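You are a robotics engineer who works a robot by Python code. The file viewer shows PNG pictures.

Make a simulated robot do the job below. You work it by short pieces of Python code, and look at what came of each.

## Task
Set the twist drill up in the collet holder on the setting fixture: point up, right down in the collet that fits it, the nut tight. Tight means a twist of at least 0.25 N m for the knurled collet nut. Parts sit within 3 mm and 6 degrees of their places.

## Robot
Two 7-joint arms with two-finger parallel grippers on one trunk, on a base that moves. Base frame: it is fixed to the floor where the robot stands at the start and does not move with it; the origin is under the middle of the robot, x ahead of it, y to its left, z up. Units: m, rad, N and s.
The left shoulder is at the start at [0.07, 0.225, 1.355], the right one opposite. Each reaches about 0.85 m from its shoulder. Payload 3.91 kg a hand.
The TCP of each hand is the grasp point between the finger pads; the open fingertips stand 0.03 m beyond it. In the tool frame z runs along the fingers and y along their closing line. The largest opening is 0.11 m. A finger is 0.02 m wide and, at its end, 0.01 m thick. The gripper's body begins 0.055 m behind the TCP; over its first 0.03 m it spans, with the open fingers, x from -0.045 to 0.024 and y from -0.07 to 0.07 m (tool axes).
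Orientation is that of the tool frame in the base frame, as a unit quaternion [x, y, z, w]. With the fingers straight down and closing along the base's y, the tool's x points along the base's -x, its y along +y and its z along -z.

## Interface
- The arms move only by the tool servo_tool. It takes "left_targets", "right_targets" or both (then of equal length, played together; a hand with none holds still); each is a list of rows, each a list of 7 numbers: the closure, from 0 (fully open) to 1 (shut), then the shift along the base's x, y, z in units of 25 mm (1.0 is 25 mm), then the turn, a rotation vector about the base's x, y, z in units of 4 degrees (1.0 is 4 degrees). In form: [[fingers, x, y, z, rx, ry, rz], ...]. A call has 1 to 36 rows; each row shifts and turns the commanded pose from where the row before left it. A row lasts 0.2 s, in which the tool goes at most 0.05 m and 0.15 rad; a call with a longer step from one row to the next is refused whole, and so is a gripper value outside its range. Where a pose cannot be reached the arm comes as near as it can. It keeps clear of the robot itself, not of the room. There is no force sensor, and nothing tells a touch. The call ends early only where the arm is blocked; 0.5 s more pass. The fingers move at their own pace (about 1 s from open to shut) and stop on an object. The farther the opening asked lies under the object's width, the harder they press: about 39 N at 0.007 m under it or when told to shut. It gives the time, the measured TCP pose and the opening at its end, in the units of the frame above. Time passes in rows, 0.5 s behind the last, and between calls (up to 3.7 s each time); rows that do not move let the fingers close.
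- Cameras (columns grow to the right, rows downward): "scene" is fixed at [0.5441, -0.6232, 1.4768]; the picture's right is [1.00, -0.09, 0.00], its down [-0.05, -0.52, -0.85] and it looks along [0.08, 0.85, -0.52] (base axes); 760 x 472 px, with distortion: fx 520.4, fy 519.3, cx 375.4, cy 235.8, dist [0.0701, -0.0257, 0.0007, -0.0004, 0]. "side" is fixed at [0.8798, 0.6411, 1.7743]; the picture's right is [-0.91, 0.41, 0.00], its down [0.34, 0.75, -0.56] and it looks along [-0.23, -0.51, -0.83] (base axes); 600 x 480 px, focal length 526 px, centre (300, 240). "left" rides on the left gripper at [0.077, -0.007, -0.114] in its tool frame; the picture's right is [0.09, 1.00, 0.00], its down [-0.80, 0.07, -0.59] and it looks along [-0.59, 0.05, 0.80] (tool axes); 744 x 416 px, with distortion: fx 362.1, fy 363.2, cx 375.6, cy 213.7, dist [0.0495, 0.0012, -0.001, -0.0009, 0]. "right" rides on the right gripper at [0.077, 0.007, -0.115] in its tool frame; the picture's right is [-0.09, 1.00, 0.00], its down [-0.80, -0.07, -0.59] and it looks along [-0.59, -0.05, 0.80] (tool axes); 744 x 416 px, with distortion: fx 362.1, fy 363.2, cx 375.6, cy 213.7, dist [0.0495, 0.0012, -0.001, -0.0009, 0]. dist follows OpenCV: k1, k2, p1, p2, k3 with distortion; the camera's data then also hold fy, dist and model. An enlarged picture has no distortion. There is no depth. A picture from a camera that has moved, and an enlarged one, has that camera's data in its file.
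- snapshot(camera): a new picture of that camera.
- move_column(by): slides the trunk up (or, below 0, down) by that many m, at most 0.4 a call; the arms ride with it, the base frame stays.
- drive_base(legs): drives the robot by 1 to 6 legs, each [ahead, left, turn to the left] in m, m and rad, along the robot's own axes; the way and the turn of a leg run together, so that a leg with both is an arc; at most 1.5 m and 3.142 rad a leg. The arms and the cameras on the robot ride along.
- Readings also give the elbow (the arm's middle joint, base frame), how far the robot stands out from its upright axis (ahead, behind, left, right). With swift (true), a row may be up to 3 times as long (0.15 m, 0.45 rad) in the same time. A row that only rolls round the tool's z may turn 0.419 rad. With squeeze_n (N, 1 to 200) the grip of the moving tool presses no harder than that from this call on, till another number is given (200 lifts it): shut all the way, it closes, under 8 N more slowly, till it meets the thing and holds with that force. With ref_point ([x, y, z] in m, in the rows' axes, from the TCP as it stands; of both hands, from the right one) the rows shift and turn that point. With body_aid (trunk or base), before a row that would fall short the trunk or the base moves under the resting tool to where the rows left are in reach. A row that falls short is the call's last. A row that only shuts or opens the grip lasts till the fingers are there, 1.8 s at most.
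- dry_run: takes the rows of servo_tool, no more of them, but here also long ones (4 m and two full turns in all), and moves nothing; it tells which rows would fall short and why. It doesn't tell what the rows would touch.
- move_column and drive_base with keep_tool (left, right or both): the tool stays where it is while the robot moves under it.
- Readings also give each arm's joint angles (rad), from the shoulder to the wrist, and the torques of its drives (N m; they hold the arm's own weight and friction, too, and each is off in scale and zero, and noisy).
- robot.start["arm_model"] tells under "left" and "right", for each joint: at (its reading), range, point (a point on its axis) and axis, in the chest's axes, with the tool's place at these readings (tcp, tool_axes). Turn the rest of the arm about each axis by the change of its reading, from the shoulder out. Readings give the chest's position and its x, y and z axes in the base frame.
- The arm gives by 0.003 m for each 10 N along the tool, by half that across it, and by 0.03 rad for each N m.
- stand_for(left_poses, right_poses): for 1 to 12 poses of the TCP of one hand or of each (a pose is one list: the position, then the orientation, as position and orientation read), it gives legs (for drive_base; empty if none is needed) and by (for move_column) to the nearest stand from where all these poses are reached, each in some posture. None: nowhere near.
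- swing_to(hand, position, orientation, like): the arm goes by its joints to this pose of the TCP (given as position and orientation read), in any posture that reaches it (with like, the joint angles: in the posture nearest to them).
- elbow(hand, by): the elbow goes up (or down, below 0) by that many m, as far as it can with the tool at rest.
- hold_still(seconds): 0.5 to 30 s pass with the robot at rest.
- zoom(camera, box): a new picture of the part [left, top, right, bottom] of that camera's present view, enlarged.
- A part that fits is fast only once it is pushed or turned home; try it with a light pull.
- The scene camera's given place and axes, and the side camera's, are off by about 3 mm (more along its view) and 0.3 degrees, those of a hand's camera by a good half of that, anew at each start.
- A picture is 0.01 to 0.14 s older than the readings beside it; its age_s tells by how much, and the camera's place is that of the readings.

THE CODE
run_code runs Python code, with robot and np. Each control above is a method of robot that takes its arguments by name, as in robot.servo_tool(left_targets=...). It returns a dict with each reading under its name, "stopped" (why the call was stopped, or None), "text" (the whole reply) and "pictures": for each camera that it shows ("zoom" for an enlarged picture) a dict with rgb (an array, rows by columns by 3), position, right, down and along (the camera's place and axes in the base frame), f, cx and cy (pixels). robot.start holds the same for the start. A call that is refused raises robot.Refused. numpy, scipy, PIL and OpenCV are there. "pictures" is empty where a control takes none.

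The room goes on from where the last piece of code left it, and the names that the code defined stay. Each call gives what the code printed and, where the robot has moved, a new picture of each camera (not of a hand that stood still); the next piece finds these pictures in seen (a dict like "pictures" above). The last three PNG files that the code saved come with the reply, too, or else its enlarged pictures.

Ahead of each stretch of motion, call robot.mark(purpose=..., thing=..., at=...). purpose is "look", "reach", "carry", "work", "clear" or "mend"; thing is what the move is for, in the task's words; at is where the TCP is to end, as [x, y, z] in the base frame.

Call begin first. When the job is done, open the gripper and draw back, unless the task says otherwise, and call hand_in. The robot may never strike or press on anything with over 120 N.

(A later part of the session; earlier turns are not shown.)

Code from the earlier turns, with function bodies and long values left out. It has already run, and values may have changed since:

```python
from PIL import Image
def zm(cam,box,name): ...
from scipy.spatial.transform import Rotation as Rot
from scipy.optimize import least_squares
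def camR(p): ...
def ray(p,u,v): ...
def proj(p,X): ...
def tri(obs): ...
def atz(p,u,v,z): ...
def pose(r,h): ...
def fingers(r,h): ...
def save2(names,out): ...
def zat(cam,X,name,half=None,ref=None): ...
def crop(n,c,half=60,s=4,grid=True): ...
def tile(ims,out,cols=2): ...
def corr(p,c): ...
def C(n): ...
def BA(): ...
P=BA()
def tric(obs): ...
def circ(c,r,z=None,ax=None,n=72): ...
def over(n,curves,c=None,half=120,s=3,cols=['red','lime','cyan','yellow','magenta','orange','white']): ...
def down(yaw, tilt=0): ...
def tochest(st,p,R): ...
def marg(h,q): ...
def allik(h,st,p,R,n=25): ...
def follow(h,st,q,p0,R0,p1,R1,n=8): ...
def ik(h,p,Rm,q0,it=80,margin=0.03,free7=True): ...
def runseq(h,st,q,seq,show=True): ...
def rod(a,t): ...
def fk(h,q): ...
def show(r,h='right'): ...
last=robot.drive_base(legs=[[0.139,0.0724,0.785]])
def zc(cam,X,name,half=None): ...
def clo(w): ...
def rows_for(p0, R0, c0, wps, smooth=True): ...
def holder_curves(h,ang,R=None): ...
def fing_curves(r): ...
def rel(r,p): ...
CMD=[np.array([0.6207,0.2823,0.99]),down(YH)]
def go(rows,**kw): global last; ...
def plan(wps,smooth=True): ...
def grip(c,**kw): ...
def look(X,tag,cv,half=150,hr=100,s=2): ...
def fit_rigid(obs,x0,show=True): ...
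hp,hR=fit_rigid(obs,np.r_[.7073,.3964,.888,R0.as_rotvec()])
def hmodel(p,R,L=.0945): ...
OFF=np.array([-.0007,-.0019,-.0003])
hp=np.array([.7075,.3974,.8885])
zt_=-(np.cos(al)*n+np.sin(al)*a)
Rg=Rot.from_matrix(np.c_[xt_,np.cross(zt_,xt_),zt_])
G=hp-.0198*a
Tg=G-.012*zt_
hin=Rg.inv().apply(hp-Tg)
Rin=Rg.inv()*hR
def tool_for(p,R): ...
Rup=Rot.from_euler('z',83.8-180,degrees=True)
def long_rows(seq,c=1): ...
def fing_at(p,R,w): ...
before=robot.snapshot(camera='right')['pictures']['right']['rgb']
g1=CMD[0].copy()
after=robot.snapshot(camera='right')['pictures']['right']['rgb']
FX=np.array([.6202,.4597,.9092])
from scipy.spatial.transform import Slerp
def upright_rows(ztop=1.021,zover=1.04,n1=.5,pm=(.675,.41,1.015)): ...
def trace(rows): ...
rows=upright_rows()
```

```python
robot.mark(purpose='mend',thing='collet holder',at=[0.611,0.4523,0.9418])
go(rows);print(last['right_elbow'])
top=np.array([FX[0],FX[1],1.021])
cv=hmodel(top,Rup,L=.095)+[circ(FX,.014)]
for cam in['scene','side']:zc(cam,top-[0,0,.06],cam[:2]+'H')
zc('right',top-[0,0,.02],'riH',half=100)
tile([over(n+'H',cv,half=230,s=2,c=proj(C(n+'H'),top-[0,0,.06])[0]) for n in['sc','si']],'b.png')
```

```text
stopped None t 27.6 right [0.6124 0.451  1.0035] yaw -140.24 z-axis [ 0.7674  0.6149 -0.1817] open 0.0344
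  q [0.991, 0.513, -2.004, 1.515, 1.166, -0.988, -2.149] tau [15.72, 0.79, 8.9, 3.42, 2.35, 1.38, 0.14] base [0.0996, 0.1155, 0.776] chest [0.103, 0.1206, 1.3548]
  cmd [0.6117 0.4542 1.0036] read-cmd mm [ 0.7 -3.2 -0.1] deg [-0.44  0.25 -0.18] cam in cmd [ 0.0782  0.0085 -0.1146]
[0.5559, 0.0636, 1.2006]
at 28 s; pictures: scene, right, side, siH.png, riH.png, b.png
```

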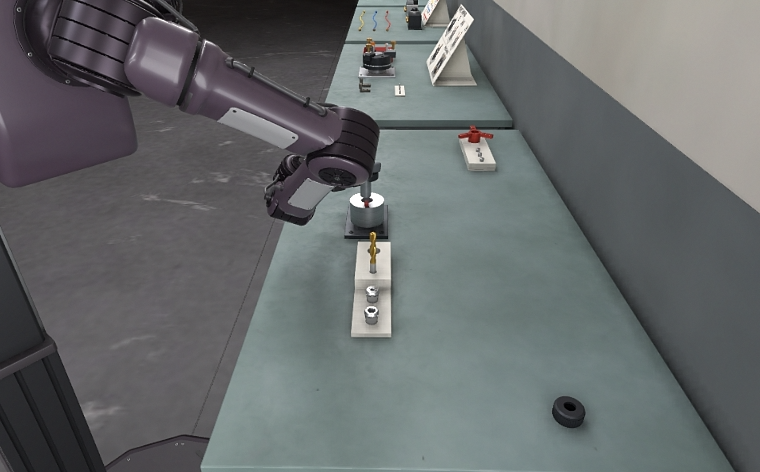

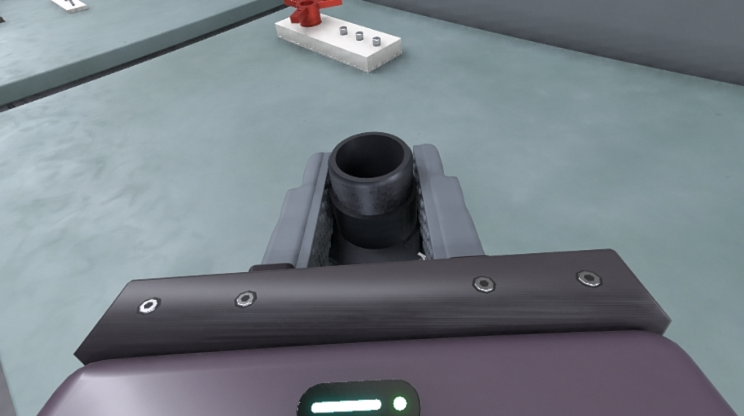

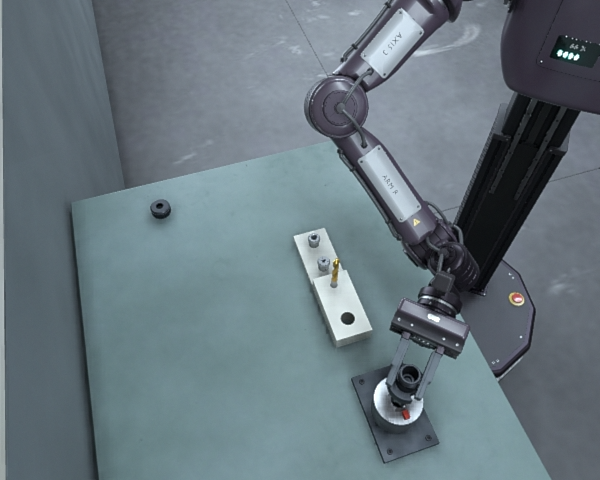

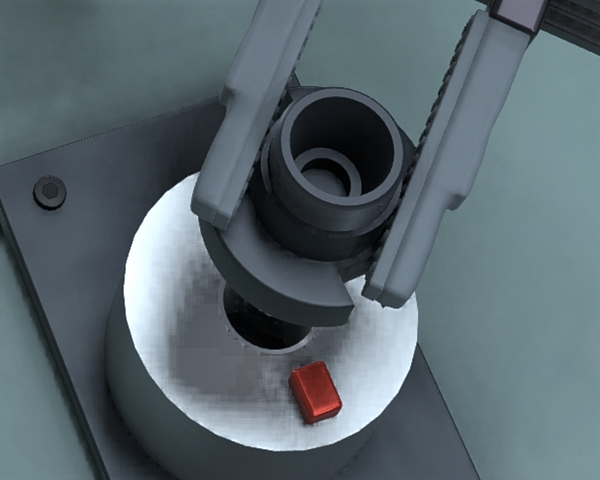

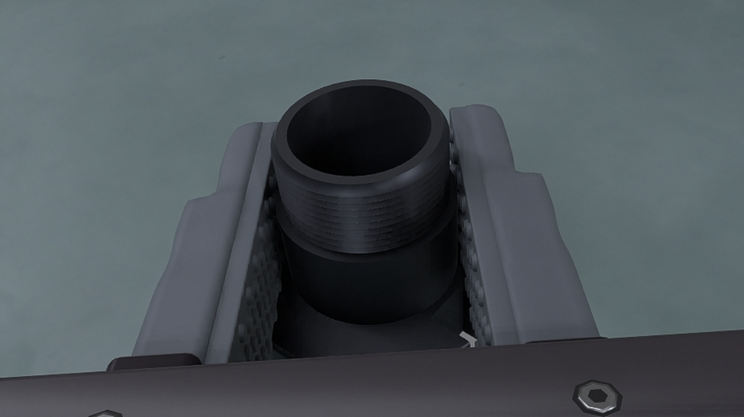

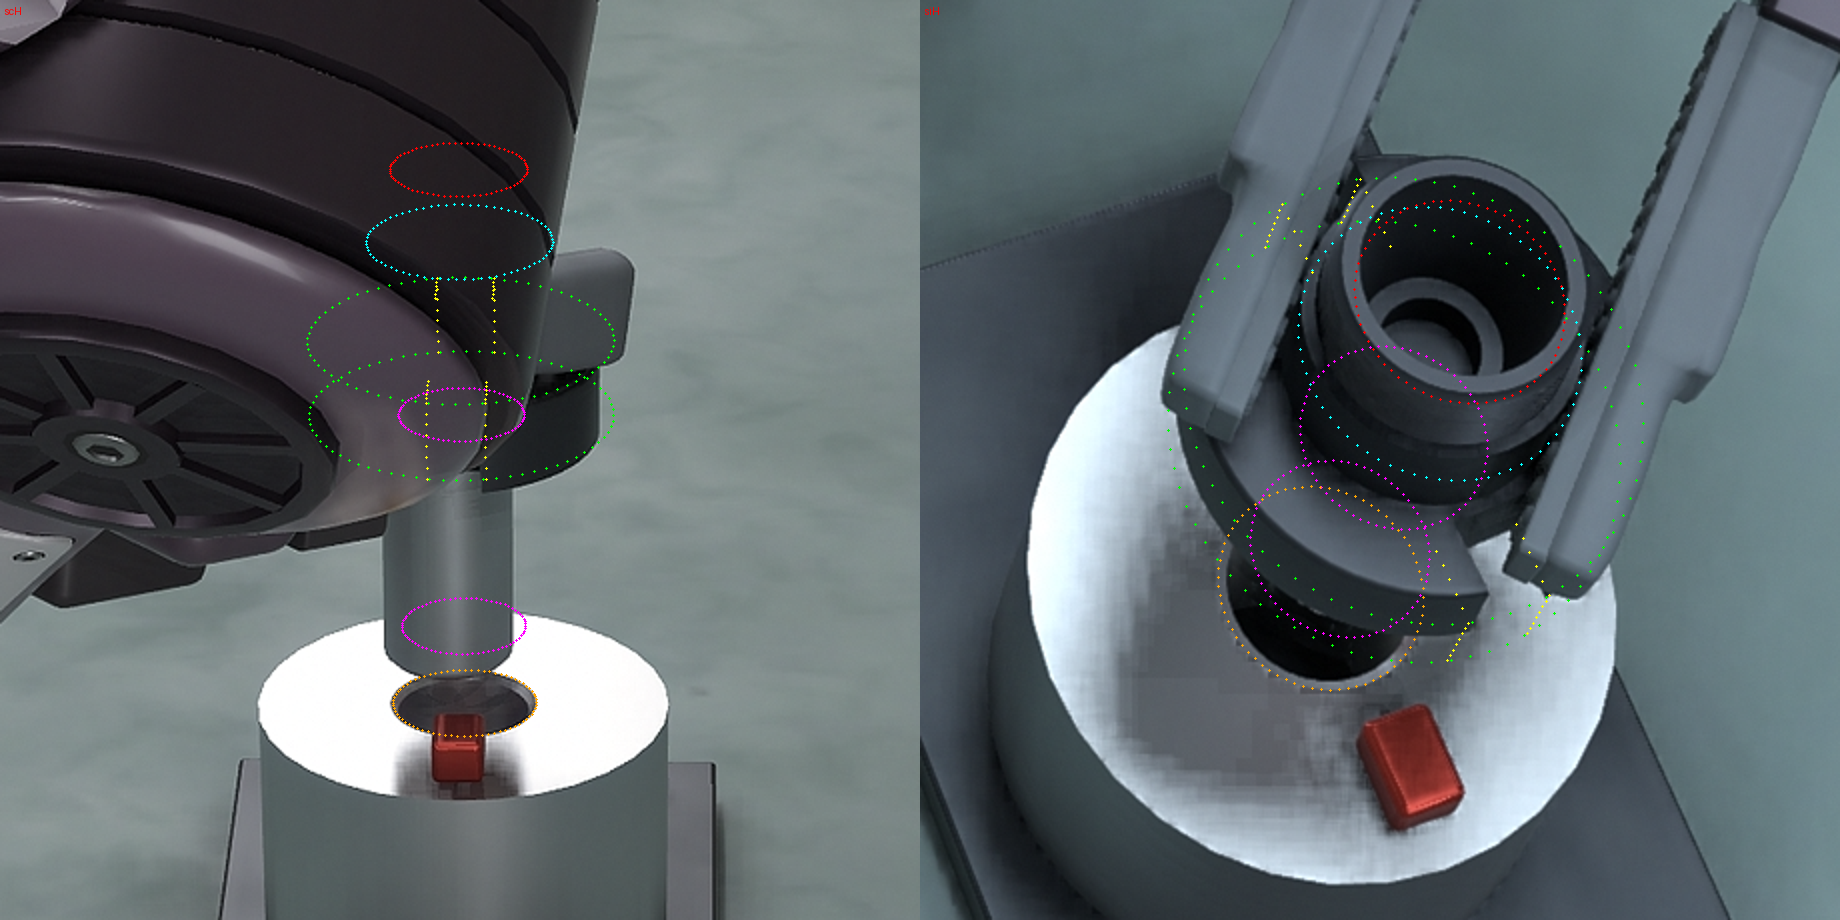

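```python
crop('scH',(385,265),115,5).save('a.png');crop('siH',(315,225),140,4).save('b.png')
```

```text
at 28 s; pictures: a.png, b.png
```

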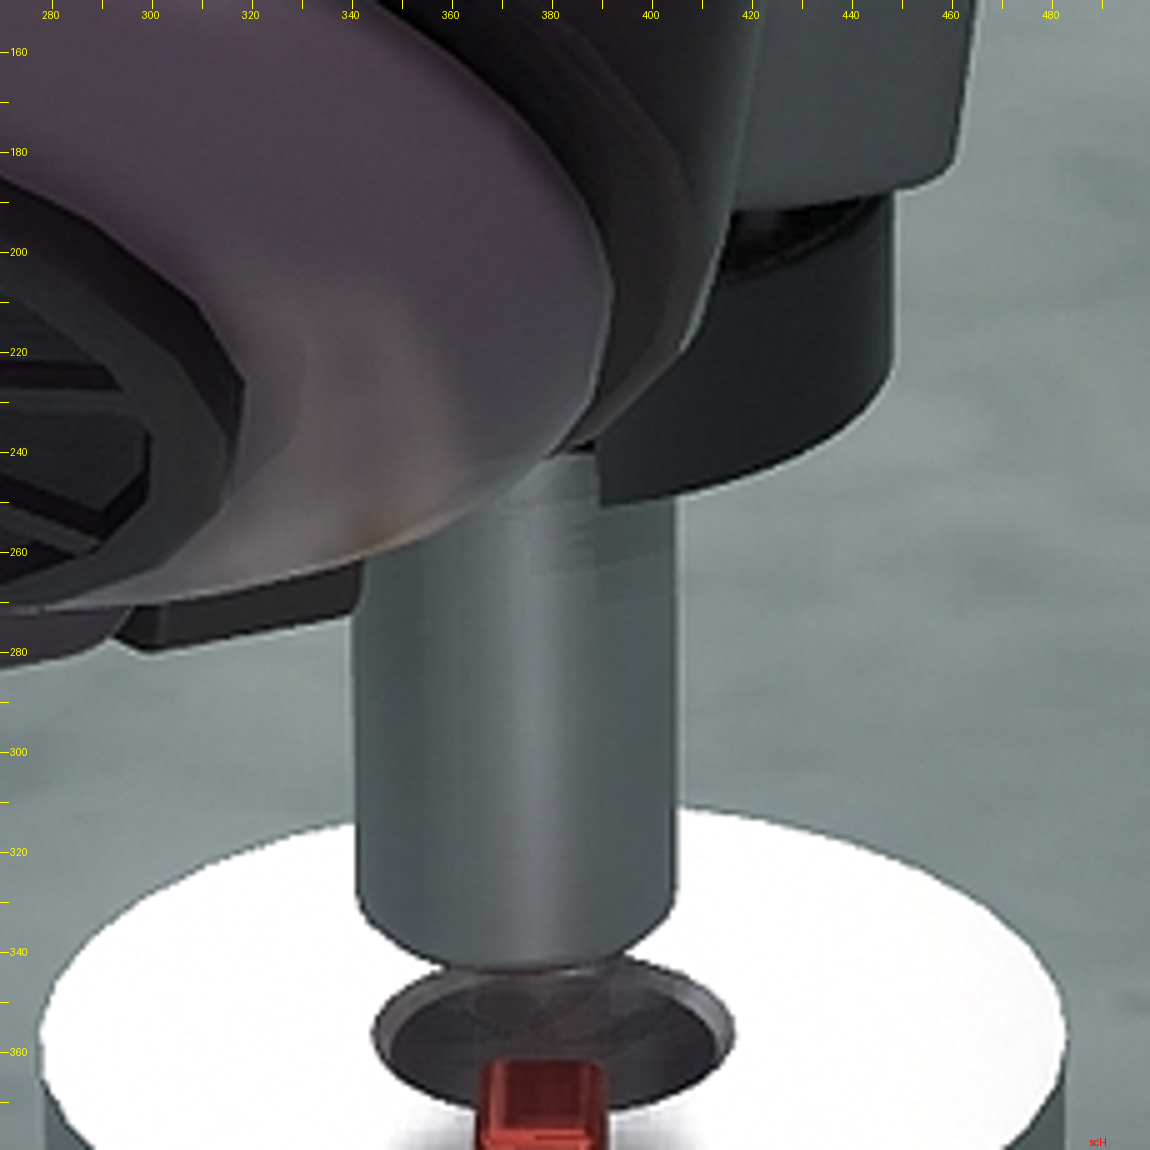

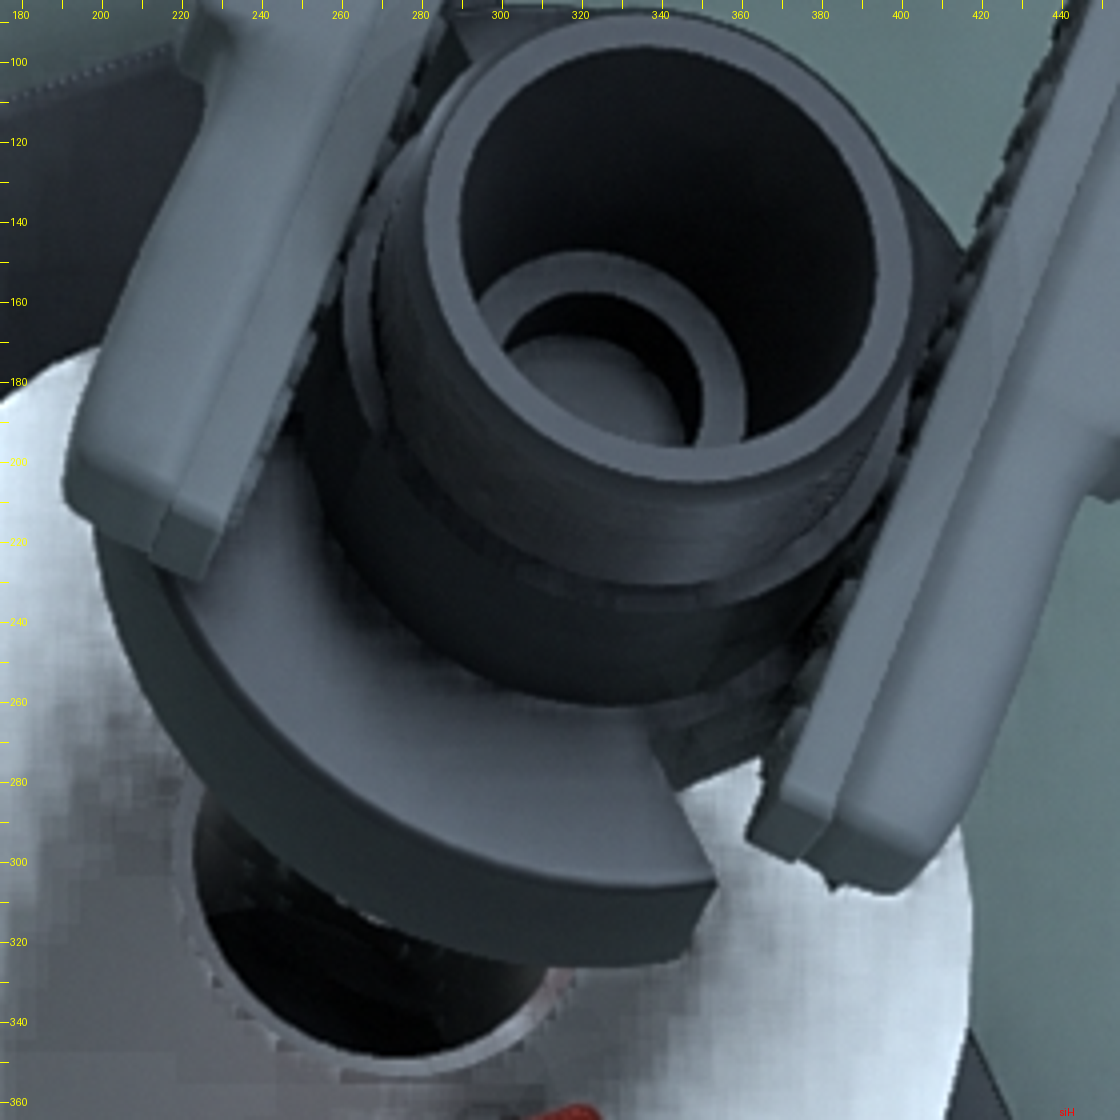

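```python
def d_curve(n,pts3,u,v):
    q=proj(C(n),pts3);a,b=q[:-1],q[1:];ab=b-a;t=np.clip(((np.array([u,v])-a)*ab).sum(1)/(ab*ab).sum(1),0,1)
    e=np.array([u,v])-(a+t[:,None]*ab);d=np.linalg.norm(e,axis=1);i=d.argmin()
    return d[i]*np.sign(ab[i,0]*e[i,1]-ab[i,1]*e[i,0])
def d_cyl(n,p,ax,r,u,v):
    pc=C(n);o,d=ray(pc,u,v);m=np.cross(d,ax);m/=np.linalg.norm(m)
    return (abs(m@(p-o))-r)*pc['f']/np.linalg.norm(p-o)
def resid(p,R,items):
    out=[]
    for it in items:
        if it[0]=='c':out+=[d_curve(it[1],p+R.apply(circ([0,0,it[3]],it[2],n=120)),u,v) for u,v in it[4]]
        elif it[0]=='s':out+=[d_cyl(it[1],p,R.apply([0,0,1]),it[2],u,v) for u,v in it[3]]
        else:out+=list(proj(C(it[1]),p+R.apply(it[2]))[0]-it[3])
    return np.array(out)
def fit(items,p0,R0,sp=(.02,.02,.02),sr=(5,5,5),show=True):
    def res(x):return np.r_[resid(p0+x[:3]*1e-3,Rot.from_rotvec(np.radians(x[3:]))*R0,items),x[:3]*1e-3/np.array(sp),x[3:]/np.array(sr)]
    s=least_squares(res,np.zeros(6),loss='soft_l1',diff_step=None,x_scale=1.0)
    cov=np.linalg.inv(s.jac.T@s.jac)
    if show:print('res',s.fun[:-6].round(1).tolist());print('shift mm',s.x[:3].round(2),'rot deg',s.x[3:].round(2),'sd',np.sqrt(np.diag(cov)).round(2))
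    return p0+s.x[:3]*1e-3,Rot.from_rotvec(np.radians(s.x[3:]))*R0
items=[('s','scH',.0125,[(340,275),(341,325),(405,255),(405.5,325)]),('s','scH',.029,[(448.5,200),(448.5,220)]),
('c','scH',.029,-.050,[(420,244),(440,233.5),(400,249.5)]),('p','scH',[.0285,.0055,-.05],(390,250.5)),
('c','siH',.013,0,[(289.3,138),(338,95.7),(393.5,152),(346,196.5)]),
('c','siH',.029,-.050,[(198,222),(210,258),(240,293),(280,318),(320,326.5)]),
('c','siH',.0283,-.0345,[(240,260),(280,295),(320,305.5)]),
('p','siH',[-.0282,.0055,-.035],(354,305)),('p','siH',[-.0282,.0055,-.05],(345,324))]
print(top+Rup.apply([.0285,.0055,-.05]))
p1,R1=fit(items,top,Rup)
print(p1,p1+R1.apply([0,0,-.095]))
fi=[('c','scH',.0145,0,[(344,356),(416.7,356)]),('c','scH',.04,0,[(277.5,357),(483,357),(341,314),(405,310.5)]),('c','siH',.0145,0,[(218.5,298),(274,353)]),('c','siH',.04,0,[(417.5,315),(198,171.5)])]
pf,_=fit(fi,FX,Rot.identity(),sr=(.01,.01,.01));print(pf)
cv=hmodel(p1,R1,L=.095)+[circ(pf,.0145)]
tile([over(n+'H',cv,half=170,s=3,c=c) for n,c in[('sc',(385,265)),('si',(315,245))]],'b.png')
```

```text
[0.62258985 0.4307727  0.971     ]
res [0.3, -0.1, -0.3, 0.2, -0.2, -0.1, -0.2, -0.1, 0.2, -0.1, 0.2, -0.8, -0.3, -1.3, -0.8, 1.0, 0.8, -1.4, -0.9, -0.3, -2.2, 2.1, 1.4, 0.3, -0.1, -0.5, -0.4]
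shift mm [-2.68 -2.99 -1.27] rot deg [0.4  0.24 4.11] sd [0.25 0.2  0.25 0.4  0.23 0.41]
[0.61752269 0.4567055  1.01973316] [0.61710901 0.45736038 0.92473632]
res [-1.0, -0.4, 0.3, 0.7, -0.5, 0.3, -0.7, -0.3, -0.1, -0.2]
shift mm [-0.37 -0.33  0.33] rot deg [-0. -0. -0.] sd [0.18 0.19 0.33 0.01 0.01 0.01]
[0.61983106 0.45937404 0.90952954]
at 28 s; pictures: none, as the robot has not moved
```

```python
FX=np.array([.6199,.4594,.9094])
hinC=CMD[1].inv().apply(p1-CMD[0]);RinC=CMD[1].inv()*R1
def cmd_for(p,R):
    Rt=R*RinC.inv();return p-Rt.apply(hinC),Rt
A1=cmd_for(np.array([FX[0],FX[1],1.012]),Rup);A2=cmd_for(np.array([FX[0],FX[1],.9985]),Rup)
rows=plan([(*A1,1,.004),(*A2,1,.004)])
go(rows);print(last['right_elbow'])
top=np.array([FX[0],FX[1],.9985])
cv=hmodel(top,Rup,L=.095)+[circ(FX,.0145)]
for cam in['scene','side']:zc(cam,top-[0,0,.06],cam[:2]+'I')
tile([over(n+'I',cv,half=170,s=3,c=proj(C(n+'I'),top-[0,0,.05])[0]) for n in['sc','si']],'b.png')
```

```text
stopped None t 29.7 right [0.6127 0.4536 0.9827] yaw -141.33 z-axis [ 0.8077  0.5631 -0.1749] open 0.0344
  q [0.942, 0.429, -2.002, 1.388, 1.216, -1.026, -2.155] tau [15.33, -0.36, 7.78, 2.41, 2.45, 1.26, 0.07] base [0.0996, 0.1155, 0.776] chest [0.103, 0.1207, 1.3548]
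  cmd [0.614  0.4572 0.9823] read-cmd mm [-1.3 -3.6  0.4] deg [-0.17 -0.09  0.19] cam in cmd [ 0.0759  0.0088 -0.1161]
[0.5402, 0.0798, 1.1827]
at 30 s; pictures: scene, right, side, scI.png, siI.png
```

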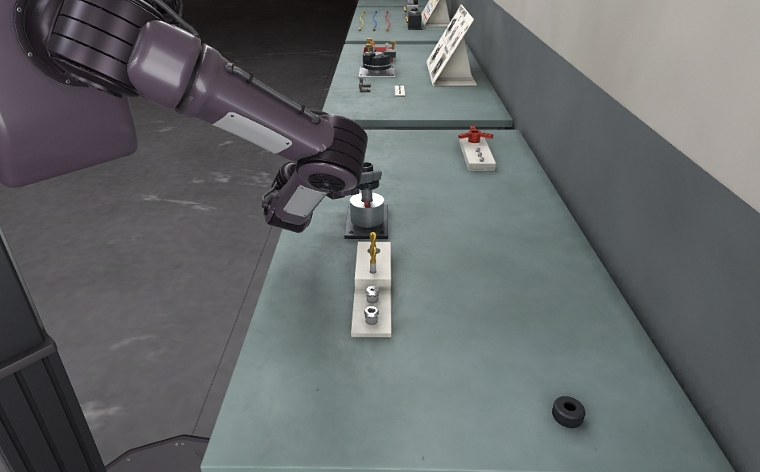

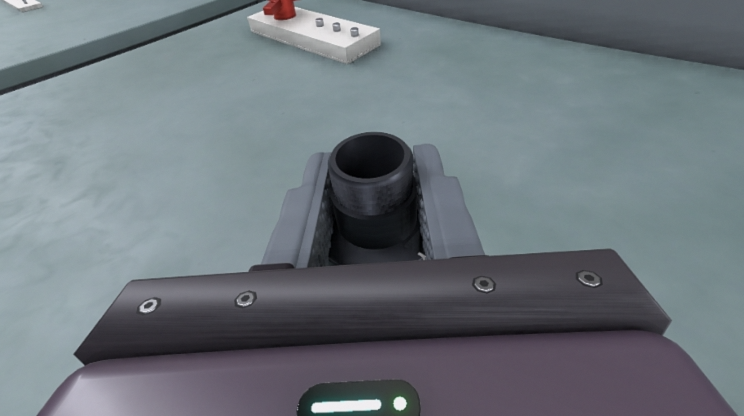

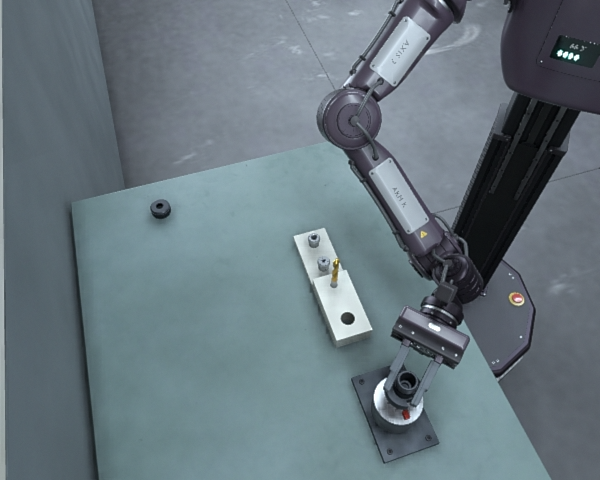

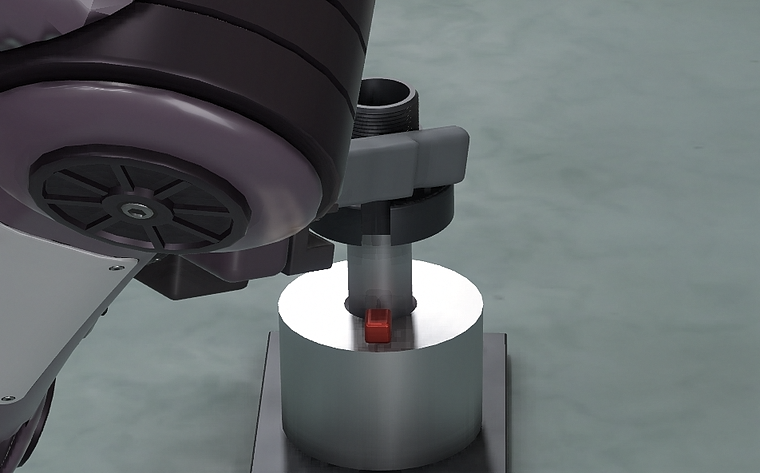

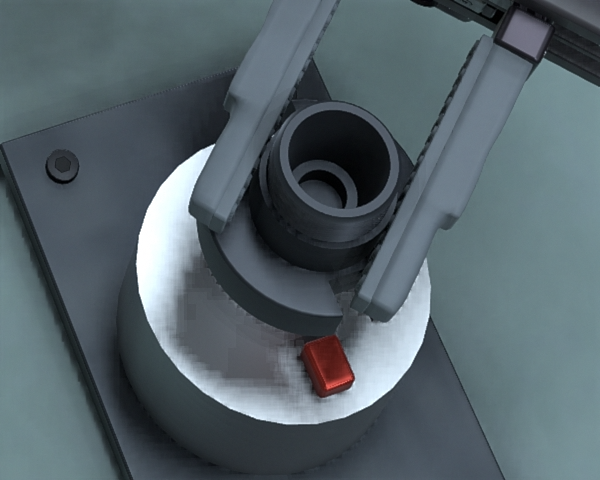

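```python
cnt=[0]
def out(im):
    cnt[0]+=1;im.save(f'v{cnt[0]}.png')
def tl(ims,cols=2):
    cnt[0]+=1;tile(ims,f'v{cnt[0]}.png',cols)
tl([over(n+'I',cv,half=170,s=3,c=proj(C(n+'I'),top-[0,0,.05])[0]) for n in['sc','si']])
out(crop('scI',(380,275),80,7))
```

```text
at 30 s; pictures: v2.png
```

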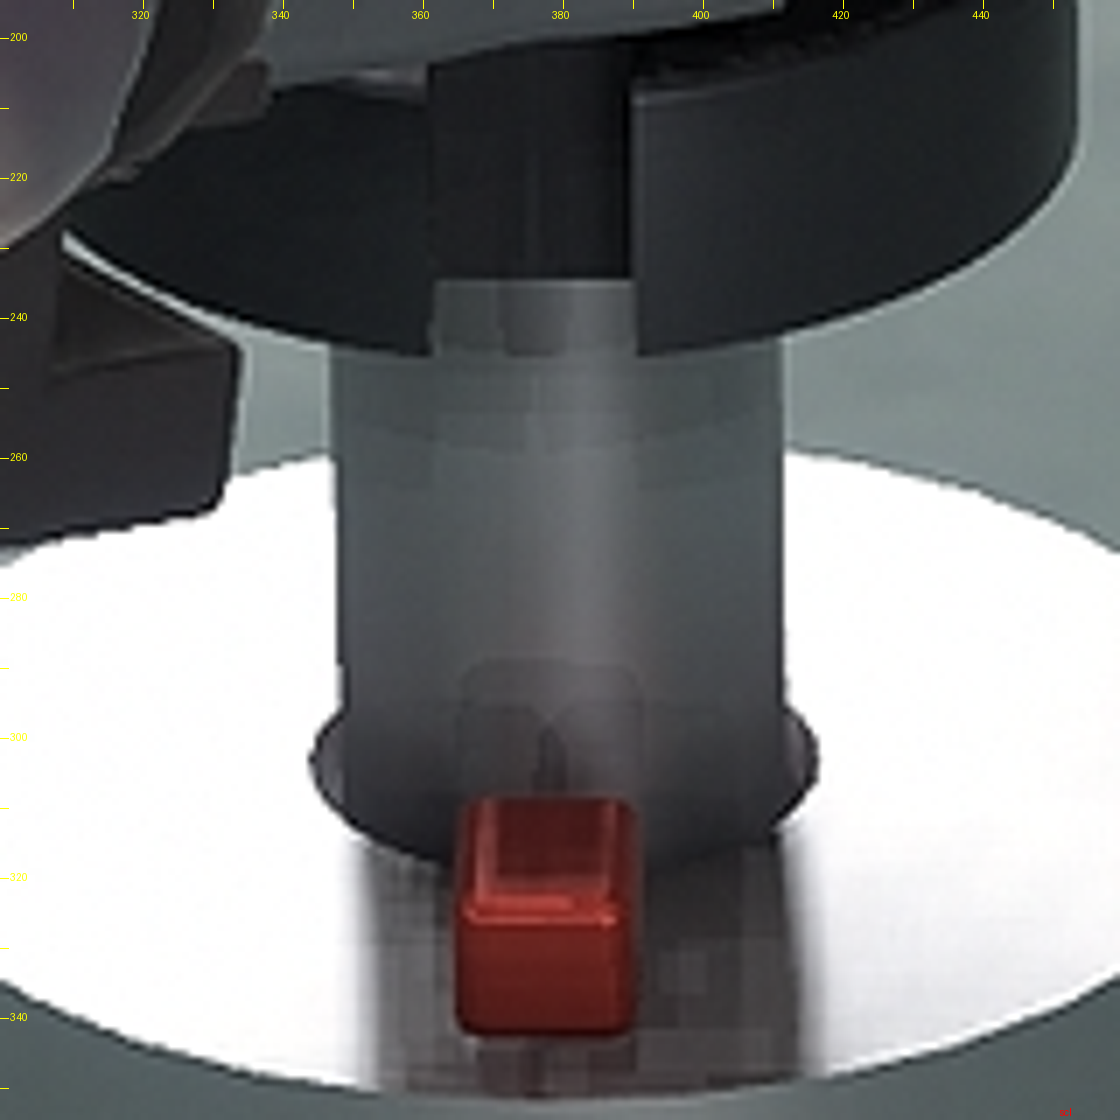

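```python
print(proj(C('scI'),top+Rup.apply([[.0285,.0055,-.05],[.0285,-.0055,-.05]])), 'seen (390.5,245.5),(361.5,245.5)')
Rup2=Rot.from_euler('z',.5,degrees=True)*Rup
A1=cmd_for(np.array([FX[0]+.0002,FX[1],.973]),Rup2);A2=cmd_for(np.array([FX[0]+.0002,FX[1],.9592]),Rup2)
rows=plan([(*A1,1,.0065),(*A2,1,.003)])
go(rows);print(last['right_elbow'])
top=np.array([FX[0],FX[1],.9594])
cv=hmodel(top,Rup,L=.095)[:4]
for cam in['scene','side']:zc(cam,top-[0,0,.03],cam[:2]+'J')
tl([over(n+'J',cv,half=150,s=2,c=proj(C(n+'J'),top-[0,0,.03])[0]) for n in['sc','si']])
```

```text
[[391.34162544 245.75845527]
 [362.17957863 245.55711159]] seen (390.5,245.5),(361.5,245.5)
stopped None t 32.1 right [0.6143 0.4544 0.9445] yaw -142.19 z-axis [ 0.8077  0.5634 -0.174 ] open 0.0344
  q [0.867, 0.377, -1.99, 1.243, 1.162, -0.969, -2.056] tau [14.11, 0.15, 6.85, 1.59, 2.19, 0.81, 0.05] base [0.0996, 0.1155, 0.776] chest [0.1025, 0.1207, 1.3548]
  cmd [0.6142 0.4571 0.943 ] read-cmd mm [ 0.1 -2.7  1.5] deg [-0.01 -0.05 -0.33] cam in cmd [ 0.0772  0.009  -0.1161]
[0.5256, 0.0858, 1.163]
at 32 s; pictures: scene, right, side, scJ.png, siJ.png, v3.png
```

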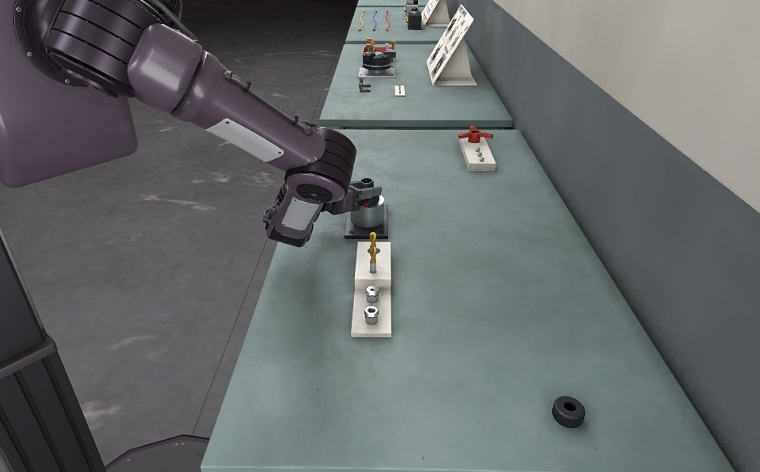

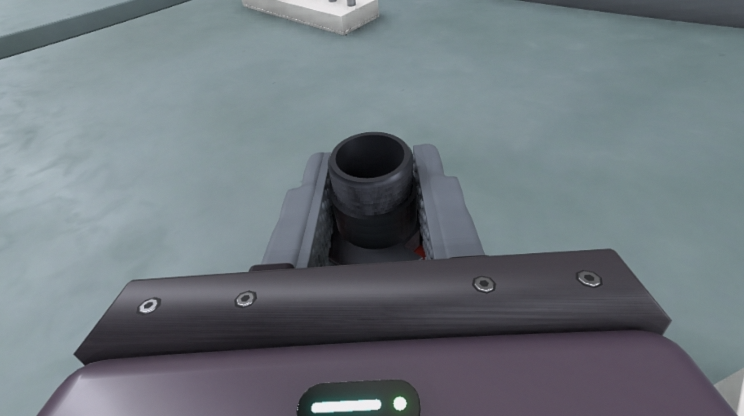

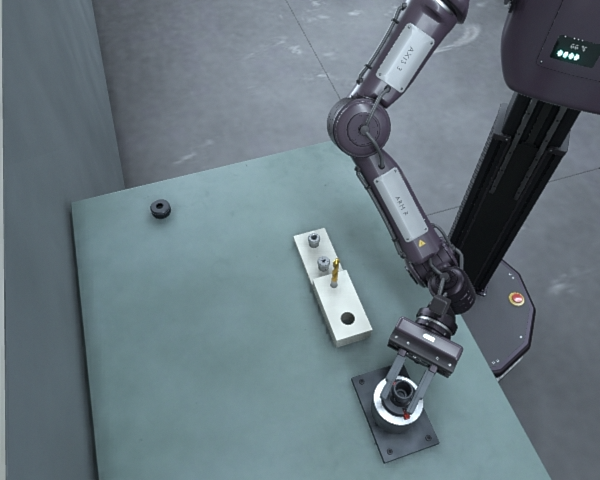

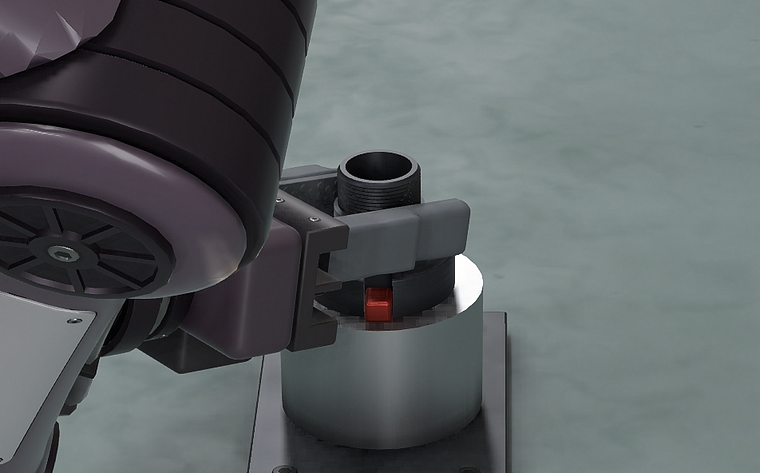

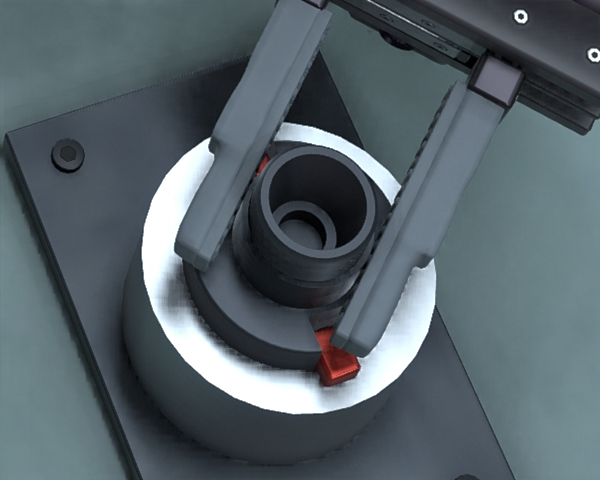

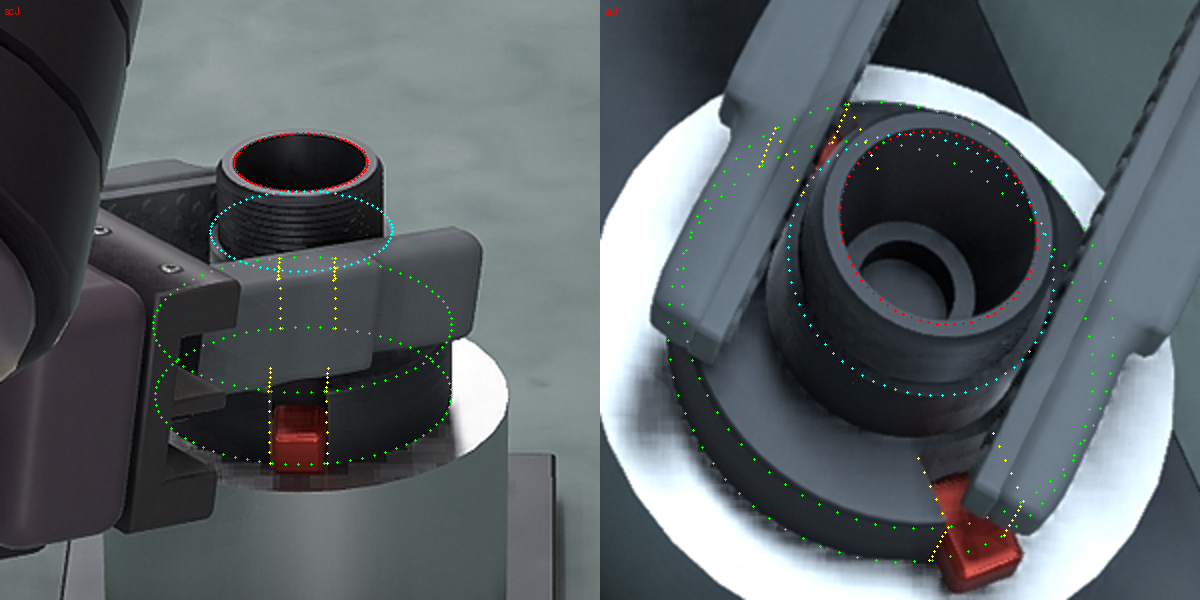

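```python
def fit_circ(n,p,R,pts,r0,s0):
    s=least_squares(lambda x:[d_curve(n,p+R.apply(circ([0,0,x[1]*1e-3],x[0]*1e-3,n=120)),u,v) for u,v in pts],[r0,s0]);return s.x.round(1),s.fun.round(1)
print('ring outer',fit_circ('siH',p1,R1,[(321,147),(361,186),(294,160),(350,160.5)],10,-30))
print('ring inner',fit_circ('siH',p1,R1,[(322,157.5),(350,186),(301,171),(342,167)],7,-30))
print('floor',fit_circ('siH',p1,R1,[(316,168),(345,196),(302,173),(337,178)],7,-38))
out(crop('s3',(359,297),70,7));out(crop('d4',(264,122),60,7))
cb=P['cbig']
for r,s in[(.0125,0),(.013,-.005),(.0125,-.01),(.01,-.0245)]:print(r,s,proj(C('s3'),cb+[[-r,0,s],[r,0,s],[0,-r,s]]).round(1).tolist())
```

```text
ring outer (array([  9.2, -25.9]), array([ 0.5, -0.5,  0.3, -0.3]))
ring inner (array([  6.4, -25.9]), array([ 0.6, -0.3,  0.2, -0.4]))
floor (array([  6.6, -34. ]), array([ 0.7, -0.7,  0.6, -0.7]))
0.0125 0 [[317.6, 269.6], [400.8, 264.7], [362.7, 294.3]]
0.013 -0.005 [[316.1, 282.7], [402.4, 277.6], [363.0, 308.4]]
0.0125 -0.01 [[318.0, 295.5], [400.7, 290.5], [362.9, 320.3]]
0.01 -0.0245 [[326.8, 332.0], [392.5, 328.0], [362.4, 351.9]]
at 32 s; pictures: v4.png, v5.png
```

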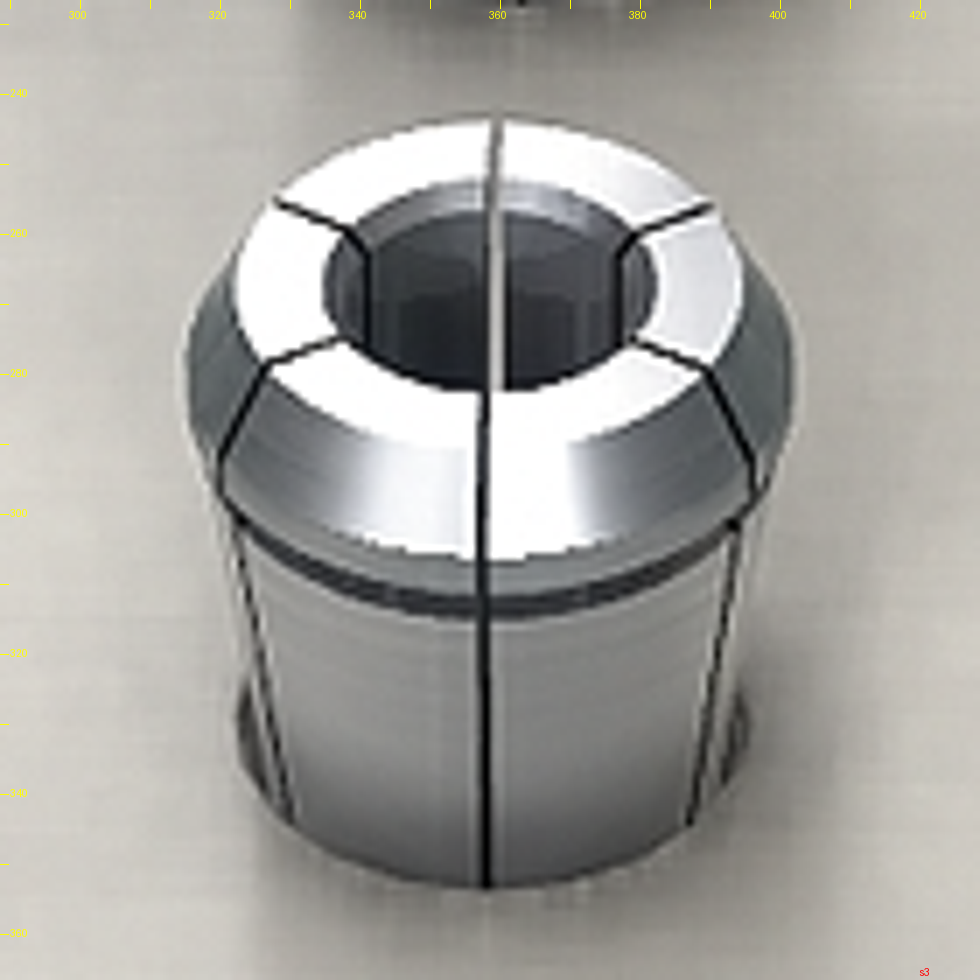

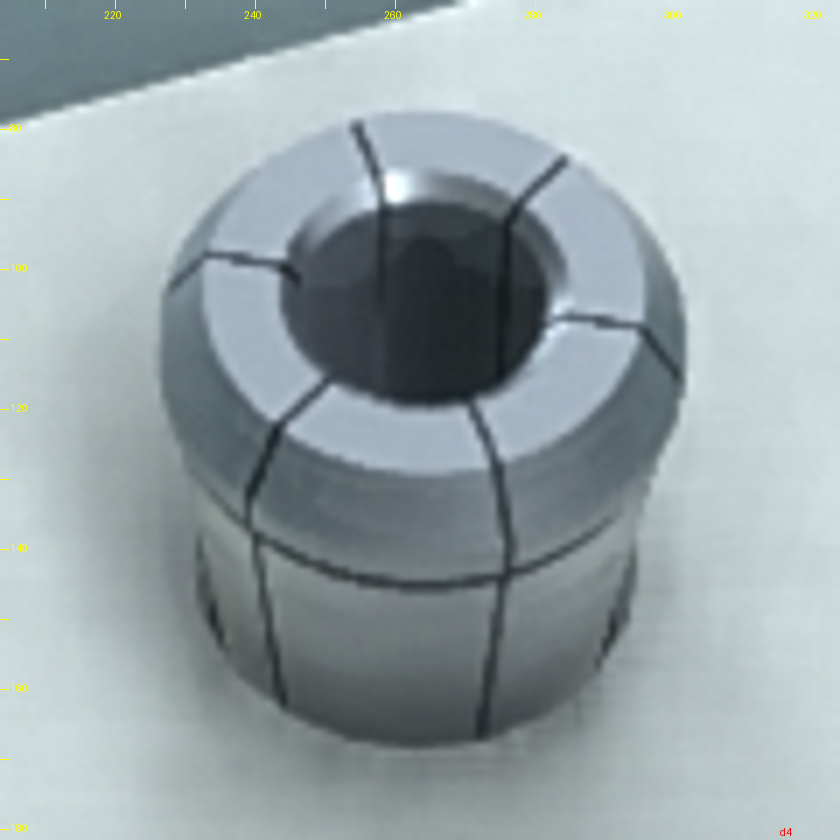

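```python
OFF=np.array([-.0003,-.0027,-.0001])
HT=np.array([.6198,.4592,.9596])
cb=np.array([.5997,.0899,.882]);YC=-186.2
c0=CMD[0].copy();R0=CMD[1];Rv=down(YC)
sl=Slerp([0,1],Rot.concatenate([R0,Rv]))
def try_path(wps):
    rows=plan(wps);print(len(rows),robot.dry_run(right_targets=rows)['text']);return rows
wps=[(c0+[0,0,.045],R0,clo(.06),.02),(np.array([.63,.40,1.04]),sl(.5),clo(.055),.03),(np.array([.62,.26,1.04]),Rv,clo(.05),.035),(cb-OFF+[0,.01,.14],Rv,clo(.044),.04),(cb-OFF+[0,0,.10],Rv,clo(.044),.025),(cb-OFF+[0,0,.05],Rv,clo(.044),.018)]
rows=try_path(wps)
for p,R in trace(rows):print(p.round(3),'tip',(p+R.apply([0,0,.03])).round(3),'wrist',(p+R.apply([0,0,-.19])).round(2))
```

```text
26 right hand would fall short: row 16, 17 (row 16: joint 6 at its end (1 is at the shoulder); short by 0.024 m and 0.087 rad; another posture of the arm reaches the last pose; with body_aid the robot looks for a place from which the rows are in reach)
[0.614 0.454 0.947] tip [0.638 0.471 0.941] wrist [0.46 0.35 0.98]
[0.614 0.454 0.958] tip [0.638 0.471 0.953] wrist [0.46 0.35 0.99]
[0.614 0.454 0.973] tip [0.638 0.471 0.968] wrist [0.46 0.35 1.01]
[0.615 0.452 0.986] tip [0.639 0.469 0.98 ] wrist [0.46 0.35 1.02]
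[0.617 0.445 0.997] tip [0.641 0.461 0.988] wrist [0.46 0.35 1.05]
[0.619 0.435 1.005] tip [0.643 0.449 0.994] wrist [0.47 0.35 1.08]
[0.622 0.426 1.014] tip [0.645 0.438 0.999] wrist [0.48 0.35 1.11]
[0.624 0.416 1.023] tip [0.646 0.427 1.005] wrist [0.49 0.35 1.13]
[0.627 0.407 1.031] tip [0.647 0.416 1.011] wrist [0.5  0.35 1.16]
[0.629 0.394 1.038] tip [0.647 0.402 1.015] wrist [0.52 0.34 1.18]
[0.628 0.374 1.04 ] tip [0.644 0.38  1.015] wrist [0.53 0.33 1.2 ]
[0.626 0.351 1.04 ] tip [0.639 0.355 1.013] wrist [0.55 0.32 1.21]
[0.625 0.327 1.04 ] tip [0.635 0.331 1.012] wrist [0.56 0.31 1.22]
[0.623 0.304 1.04 ] tip [0.63  0.306 1.011] wrist [0.58 0.29 1.22]
[0.621 0.281 1.04 ] tip [0.625 0.282 1.01 ] wrist [0.6  0.27 1.23]
[0.619 0.253 1.039] tip [0.62  0.254 1.009] wrist [0.61 0.25 1.23]
[0.615 0.218 1.035] tip [0.615 0.218 1.005] wrist [0.61 0.22 1.23]
[0.61  0.179 1.031] tip [0.61  0.179 1.001] wrist [0.61 0.18 1.22]
[0.605 0.139 1.026] tip [0.605 0.139 0.996] wrist [0.6  0.14 1.22]
[0.601 0.108 1.018] tip [0.601 0.108 0.988] wrist [0.6  0.11 1.21]
[0.6   0.095 1.002] tip [0.6   0.095 0.972] wrist [0.6  0.09 1.19]
[0.6   0.091 0.983] tip [0.6   0.091 0.953] wrist [0.6  0.09 1.17]
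[0.6   0.09  0.965] tip [0.6   0.09  0.935] wrist [0.6  0.09 1.16]
[0.6   0.09  0.949] tip [0.6   0.09  0.919] wrist [0.6  0.09 1.14]
[0.6   0.09  0.936] tip [0.6   0.09  0.906] wrist [0.6  0.09 1.13]
[0.6   0.09  0.932] tip [0.6   0.09  0.902] wrist [0.6  0.09 1.12]
at 32 s; pictures: scene, side
```

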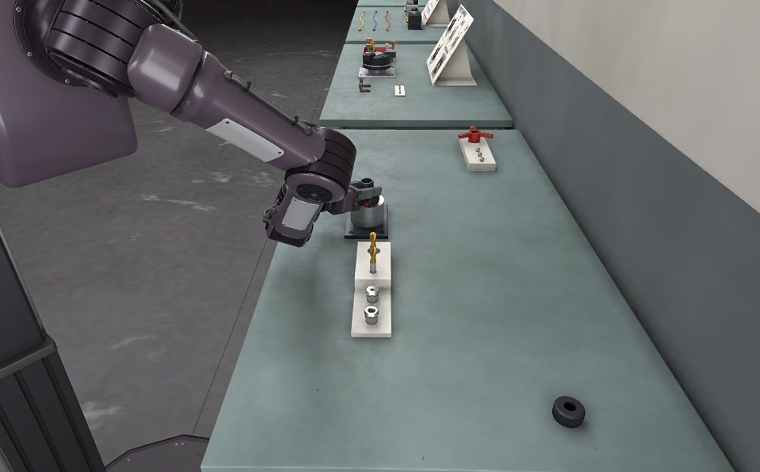

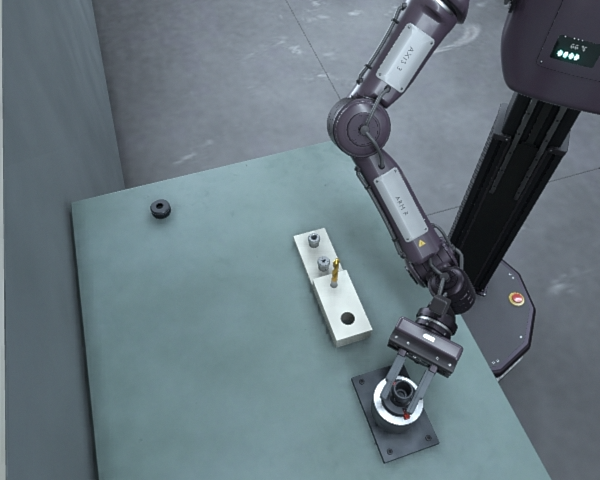

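```python
def w2c(p,R):
    ca=np.array(last['chest axes']).T;cp=np.array(last['chest position']);return ca.T@(np.array(p)-cp),ca.T@R.as_matrix()
def fkw(q):
    ca=np.array(last['chest axes']).T;cp=np.array(last['chest position']);T,Rt,ax,pt=fk('right',q);return ca@T+cp,ca@Rt,pt@ca.T+cp
qn=np.array(last['right_joint angles']);print(fkw(qn)[0],last['right_position'])
lift=c0+OFF+[0,0,.075]
qa,e,_=ik('right',*w2c(lift,R0),qn,it=12);print(qa.round(2),e)
for z in[.99,1.03]:
    qb,e,el=ik('right',*w2c([cb[0],cb[1],z],Rv),[1.9,1.0,-2.1,2.0,-1.15,.1,-.2]);print(z,qb.round(2),e)
    for s in np.linspace(0,1,11):
        T,Rt,pt=fkw(qa+s*(qb-qa));print('  ',T.round(3),'tip',(T+Rt[:,2]*.03).round(3),'z',Rt[:,2].round(2),'elb',pt[3].round(2))
```

```text
[0.61132016 0.44929853 0.94515647] [0.6143, 0.4544, 0.9445]
[ 0.99  0.47 -1.97  1.49  1.21 -1.06 -2.21] 1.7321688714512052e-16
0.99 [ 1.63  1.47 -2.    2.08 -1.24 -0.17 -0.12] 1.9217398249755174e-16
   [0.614 0.454 1.018] tip [0.638 0.471 1.013] z [ 0.8   0.57 -0.17] elb [0.55 0.08 1.2 ]
   [0.63  0.46  1.021] tip [0.652 0.479 1.015] z [ 0.74  0.64 -0.2 ] elb [0.57 0.06 1.22]
   [0.643 0.456 1.016] tip [0.663 0.477 1.009] z [ 0.67  0.69 -0.26] elb [0.58 0.03 1.24]
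   [0.652 0.442 1.007] tip [0.67  0.463 0.997] z [ 0.6   0.72 -0.36] elb [0.59 0.01 1.26]
   [0.659 0.416 0.996] tip [0.675 0.437 0.981] z [ 0.53  0.7  -0.48] elb [ 0.6  -0.02  1.28]
   [0.663 0.38  0.983] tip [0.677 0.399 0.965] z [ 0.46  0.65 -0.6 ] elb [ 0.6  -0.04  1.3 ]
   [0.662 0.333 0.974] tip [0.674 0.35  0.952] z [ 0.38  0.57 -0.73] elb [ 0.6  -0.07  1.32]
   [0.656 0.279 0.968] tip [0.665 0.292 0.943] z [ 0.3   0.45 -0.84] elb [ 0.59 -0.1   1.33]
   [0.644 0.218 0.968] tip [0.65  0.227 0.94 ] z [ 0.21  0.31 -0.93] elb [ 0.58 -0.12  1.34]
   [0.625 0.154 0.975] tip [0.628 0.159 0.946] z [ 0.11  0.16 -0.98] elb [ 0.57 -0.15  1.35]
   [0.6  0.09 0.99] tip [0.6  0.09 0.96] z [ 0. -0. -1.] elb [ 0.55 -0.17  1.35]
1.03 [ 1.77  1.51 -2.    2.13 -1.37 -0.11 -0.08] 1.8869682912496476e-16
   [0.614 0.454 1.018] tip [0.638 0.471 1.013] z [ 0.8   0.57 -0.17] elb [0.55 0.08 1.2 ]
   [0.631 0.463 1.027] tip [0.653 0.483 1.021] z [ 0.74  0.65 -0.19] elb [0.57 0.06 1.22]
   [0.645 0.462 1.028] tip [0.664 0.483 1.021] z [ 0.66  0.71 -0.25] elb [0.59 0.03 1.25]
   [0.655 0.449 1.024] tip [0.673 0.471 1.014] z [ 0.58  0.73 -0.35] elb [0.6  0.01 1.27]
   [0.662 0.424 1.017] tip [0.678 0.446 1.003] z [ 0.51  0.72 -0.47] elb [ 0.6  -0.02  1.29]
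   [0.666 0.388 1.01 ] tip [0.679 0.408 0.992] z [ 0.44  0.67 -0.6 ] elb [ 0.6  -0.05  1.31]
   [0.666 0.34  1.004] tip [0.677 0.358 0.982] z [ 0.37  0.58 -0.73] elb [ 0.6  -0.07  1.33]
   [0.659 0.284 1.002] tip [0.668 0.298 0.976] z [ 0.29  0.46 -0.84] elb [ 0.59 -0.1   1.34]
   [0.646 0.221 1.005] tip [0.652 0.231 0.977] z [ 0.2   0.32 -0.93] elb [ 0.58 -0.13  1.35]
   [0.626 0.156 1.014] tip [0.63  0.161 0.985] z [ 0.11  0.16 -0.98] elb [ 0.56 -0.16  1.35]
   [0.6  0.09 1.03] tip [0.6  0.09 1.  ] z [ 0. -0. -1.] elb [ 0.54 -0.18  1.35]
at 32 s; pictures: none, as the robot has not moved
```

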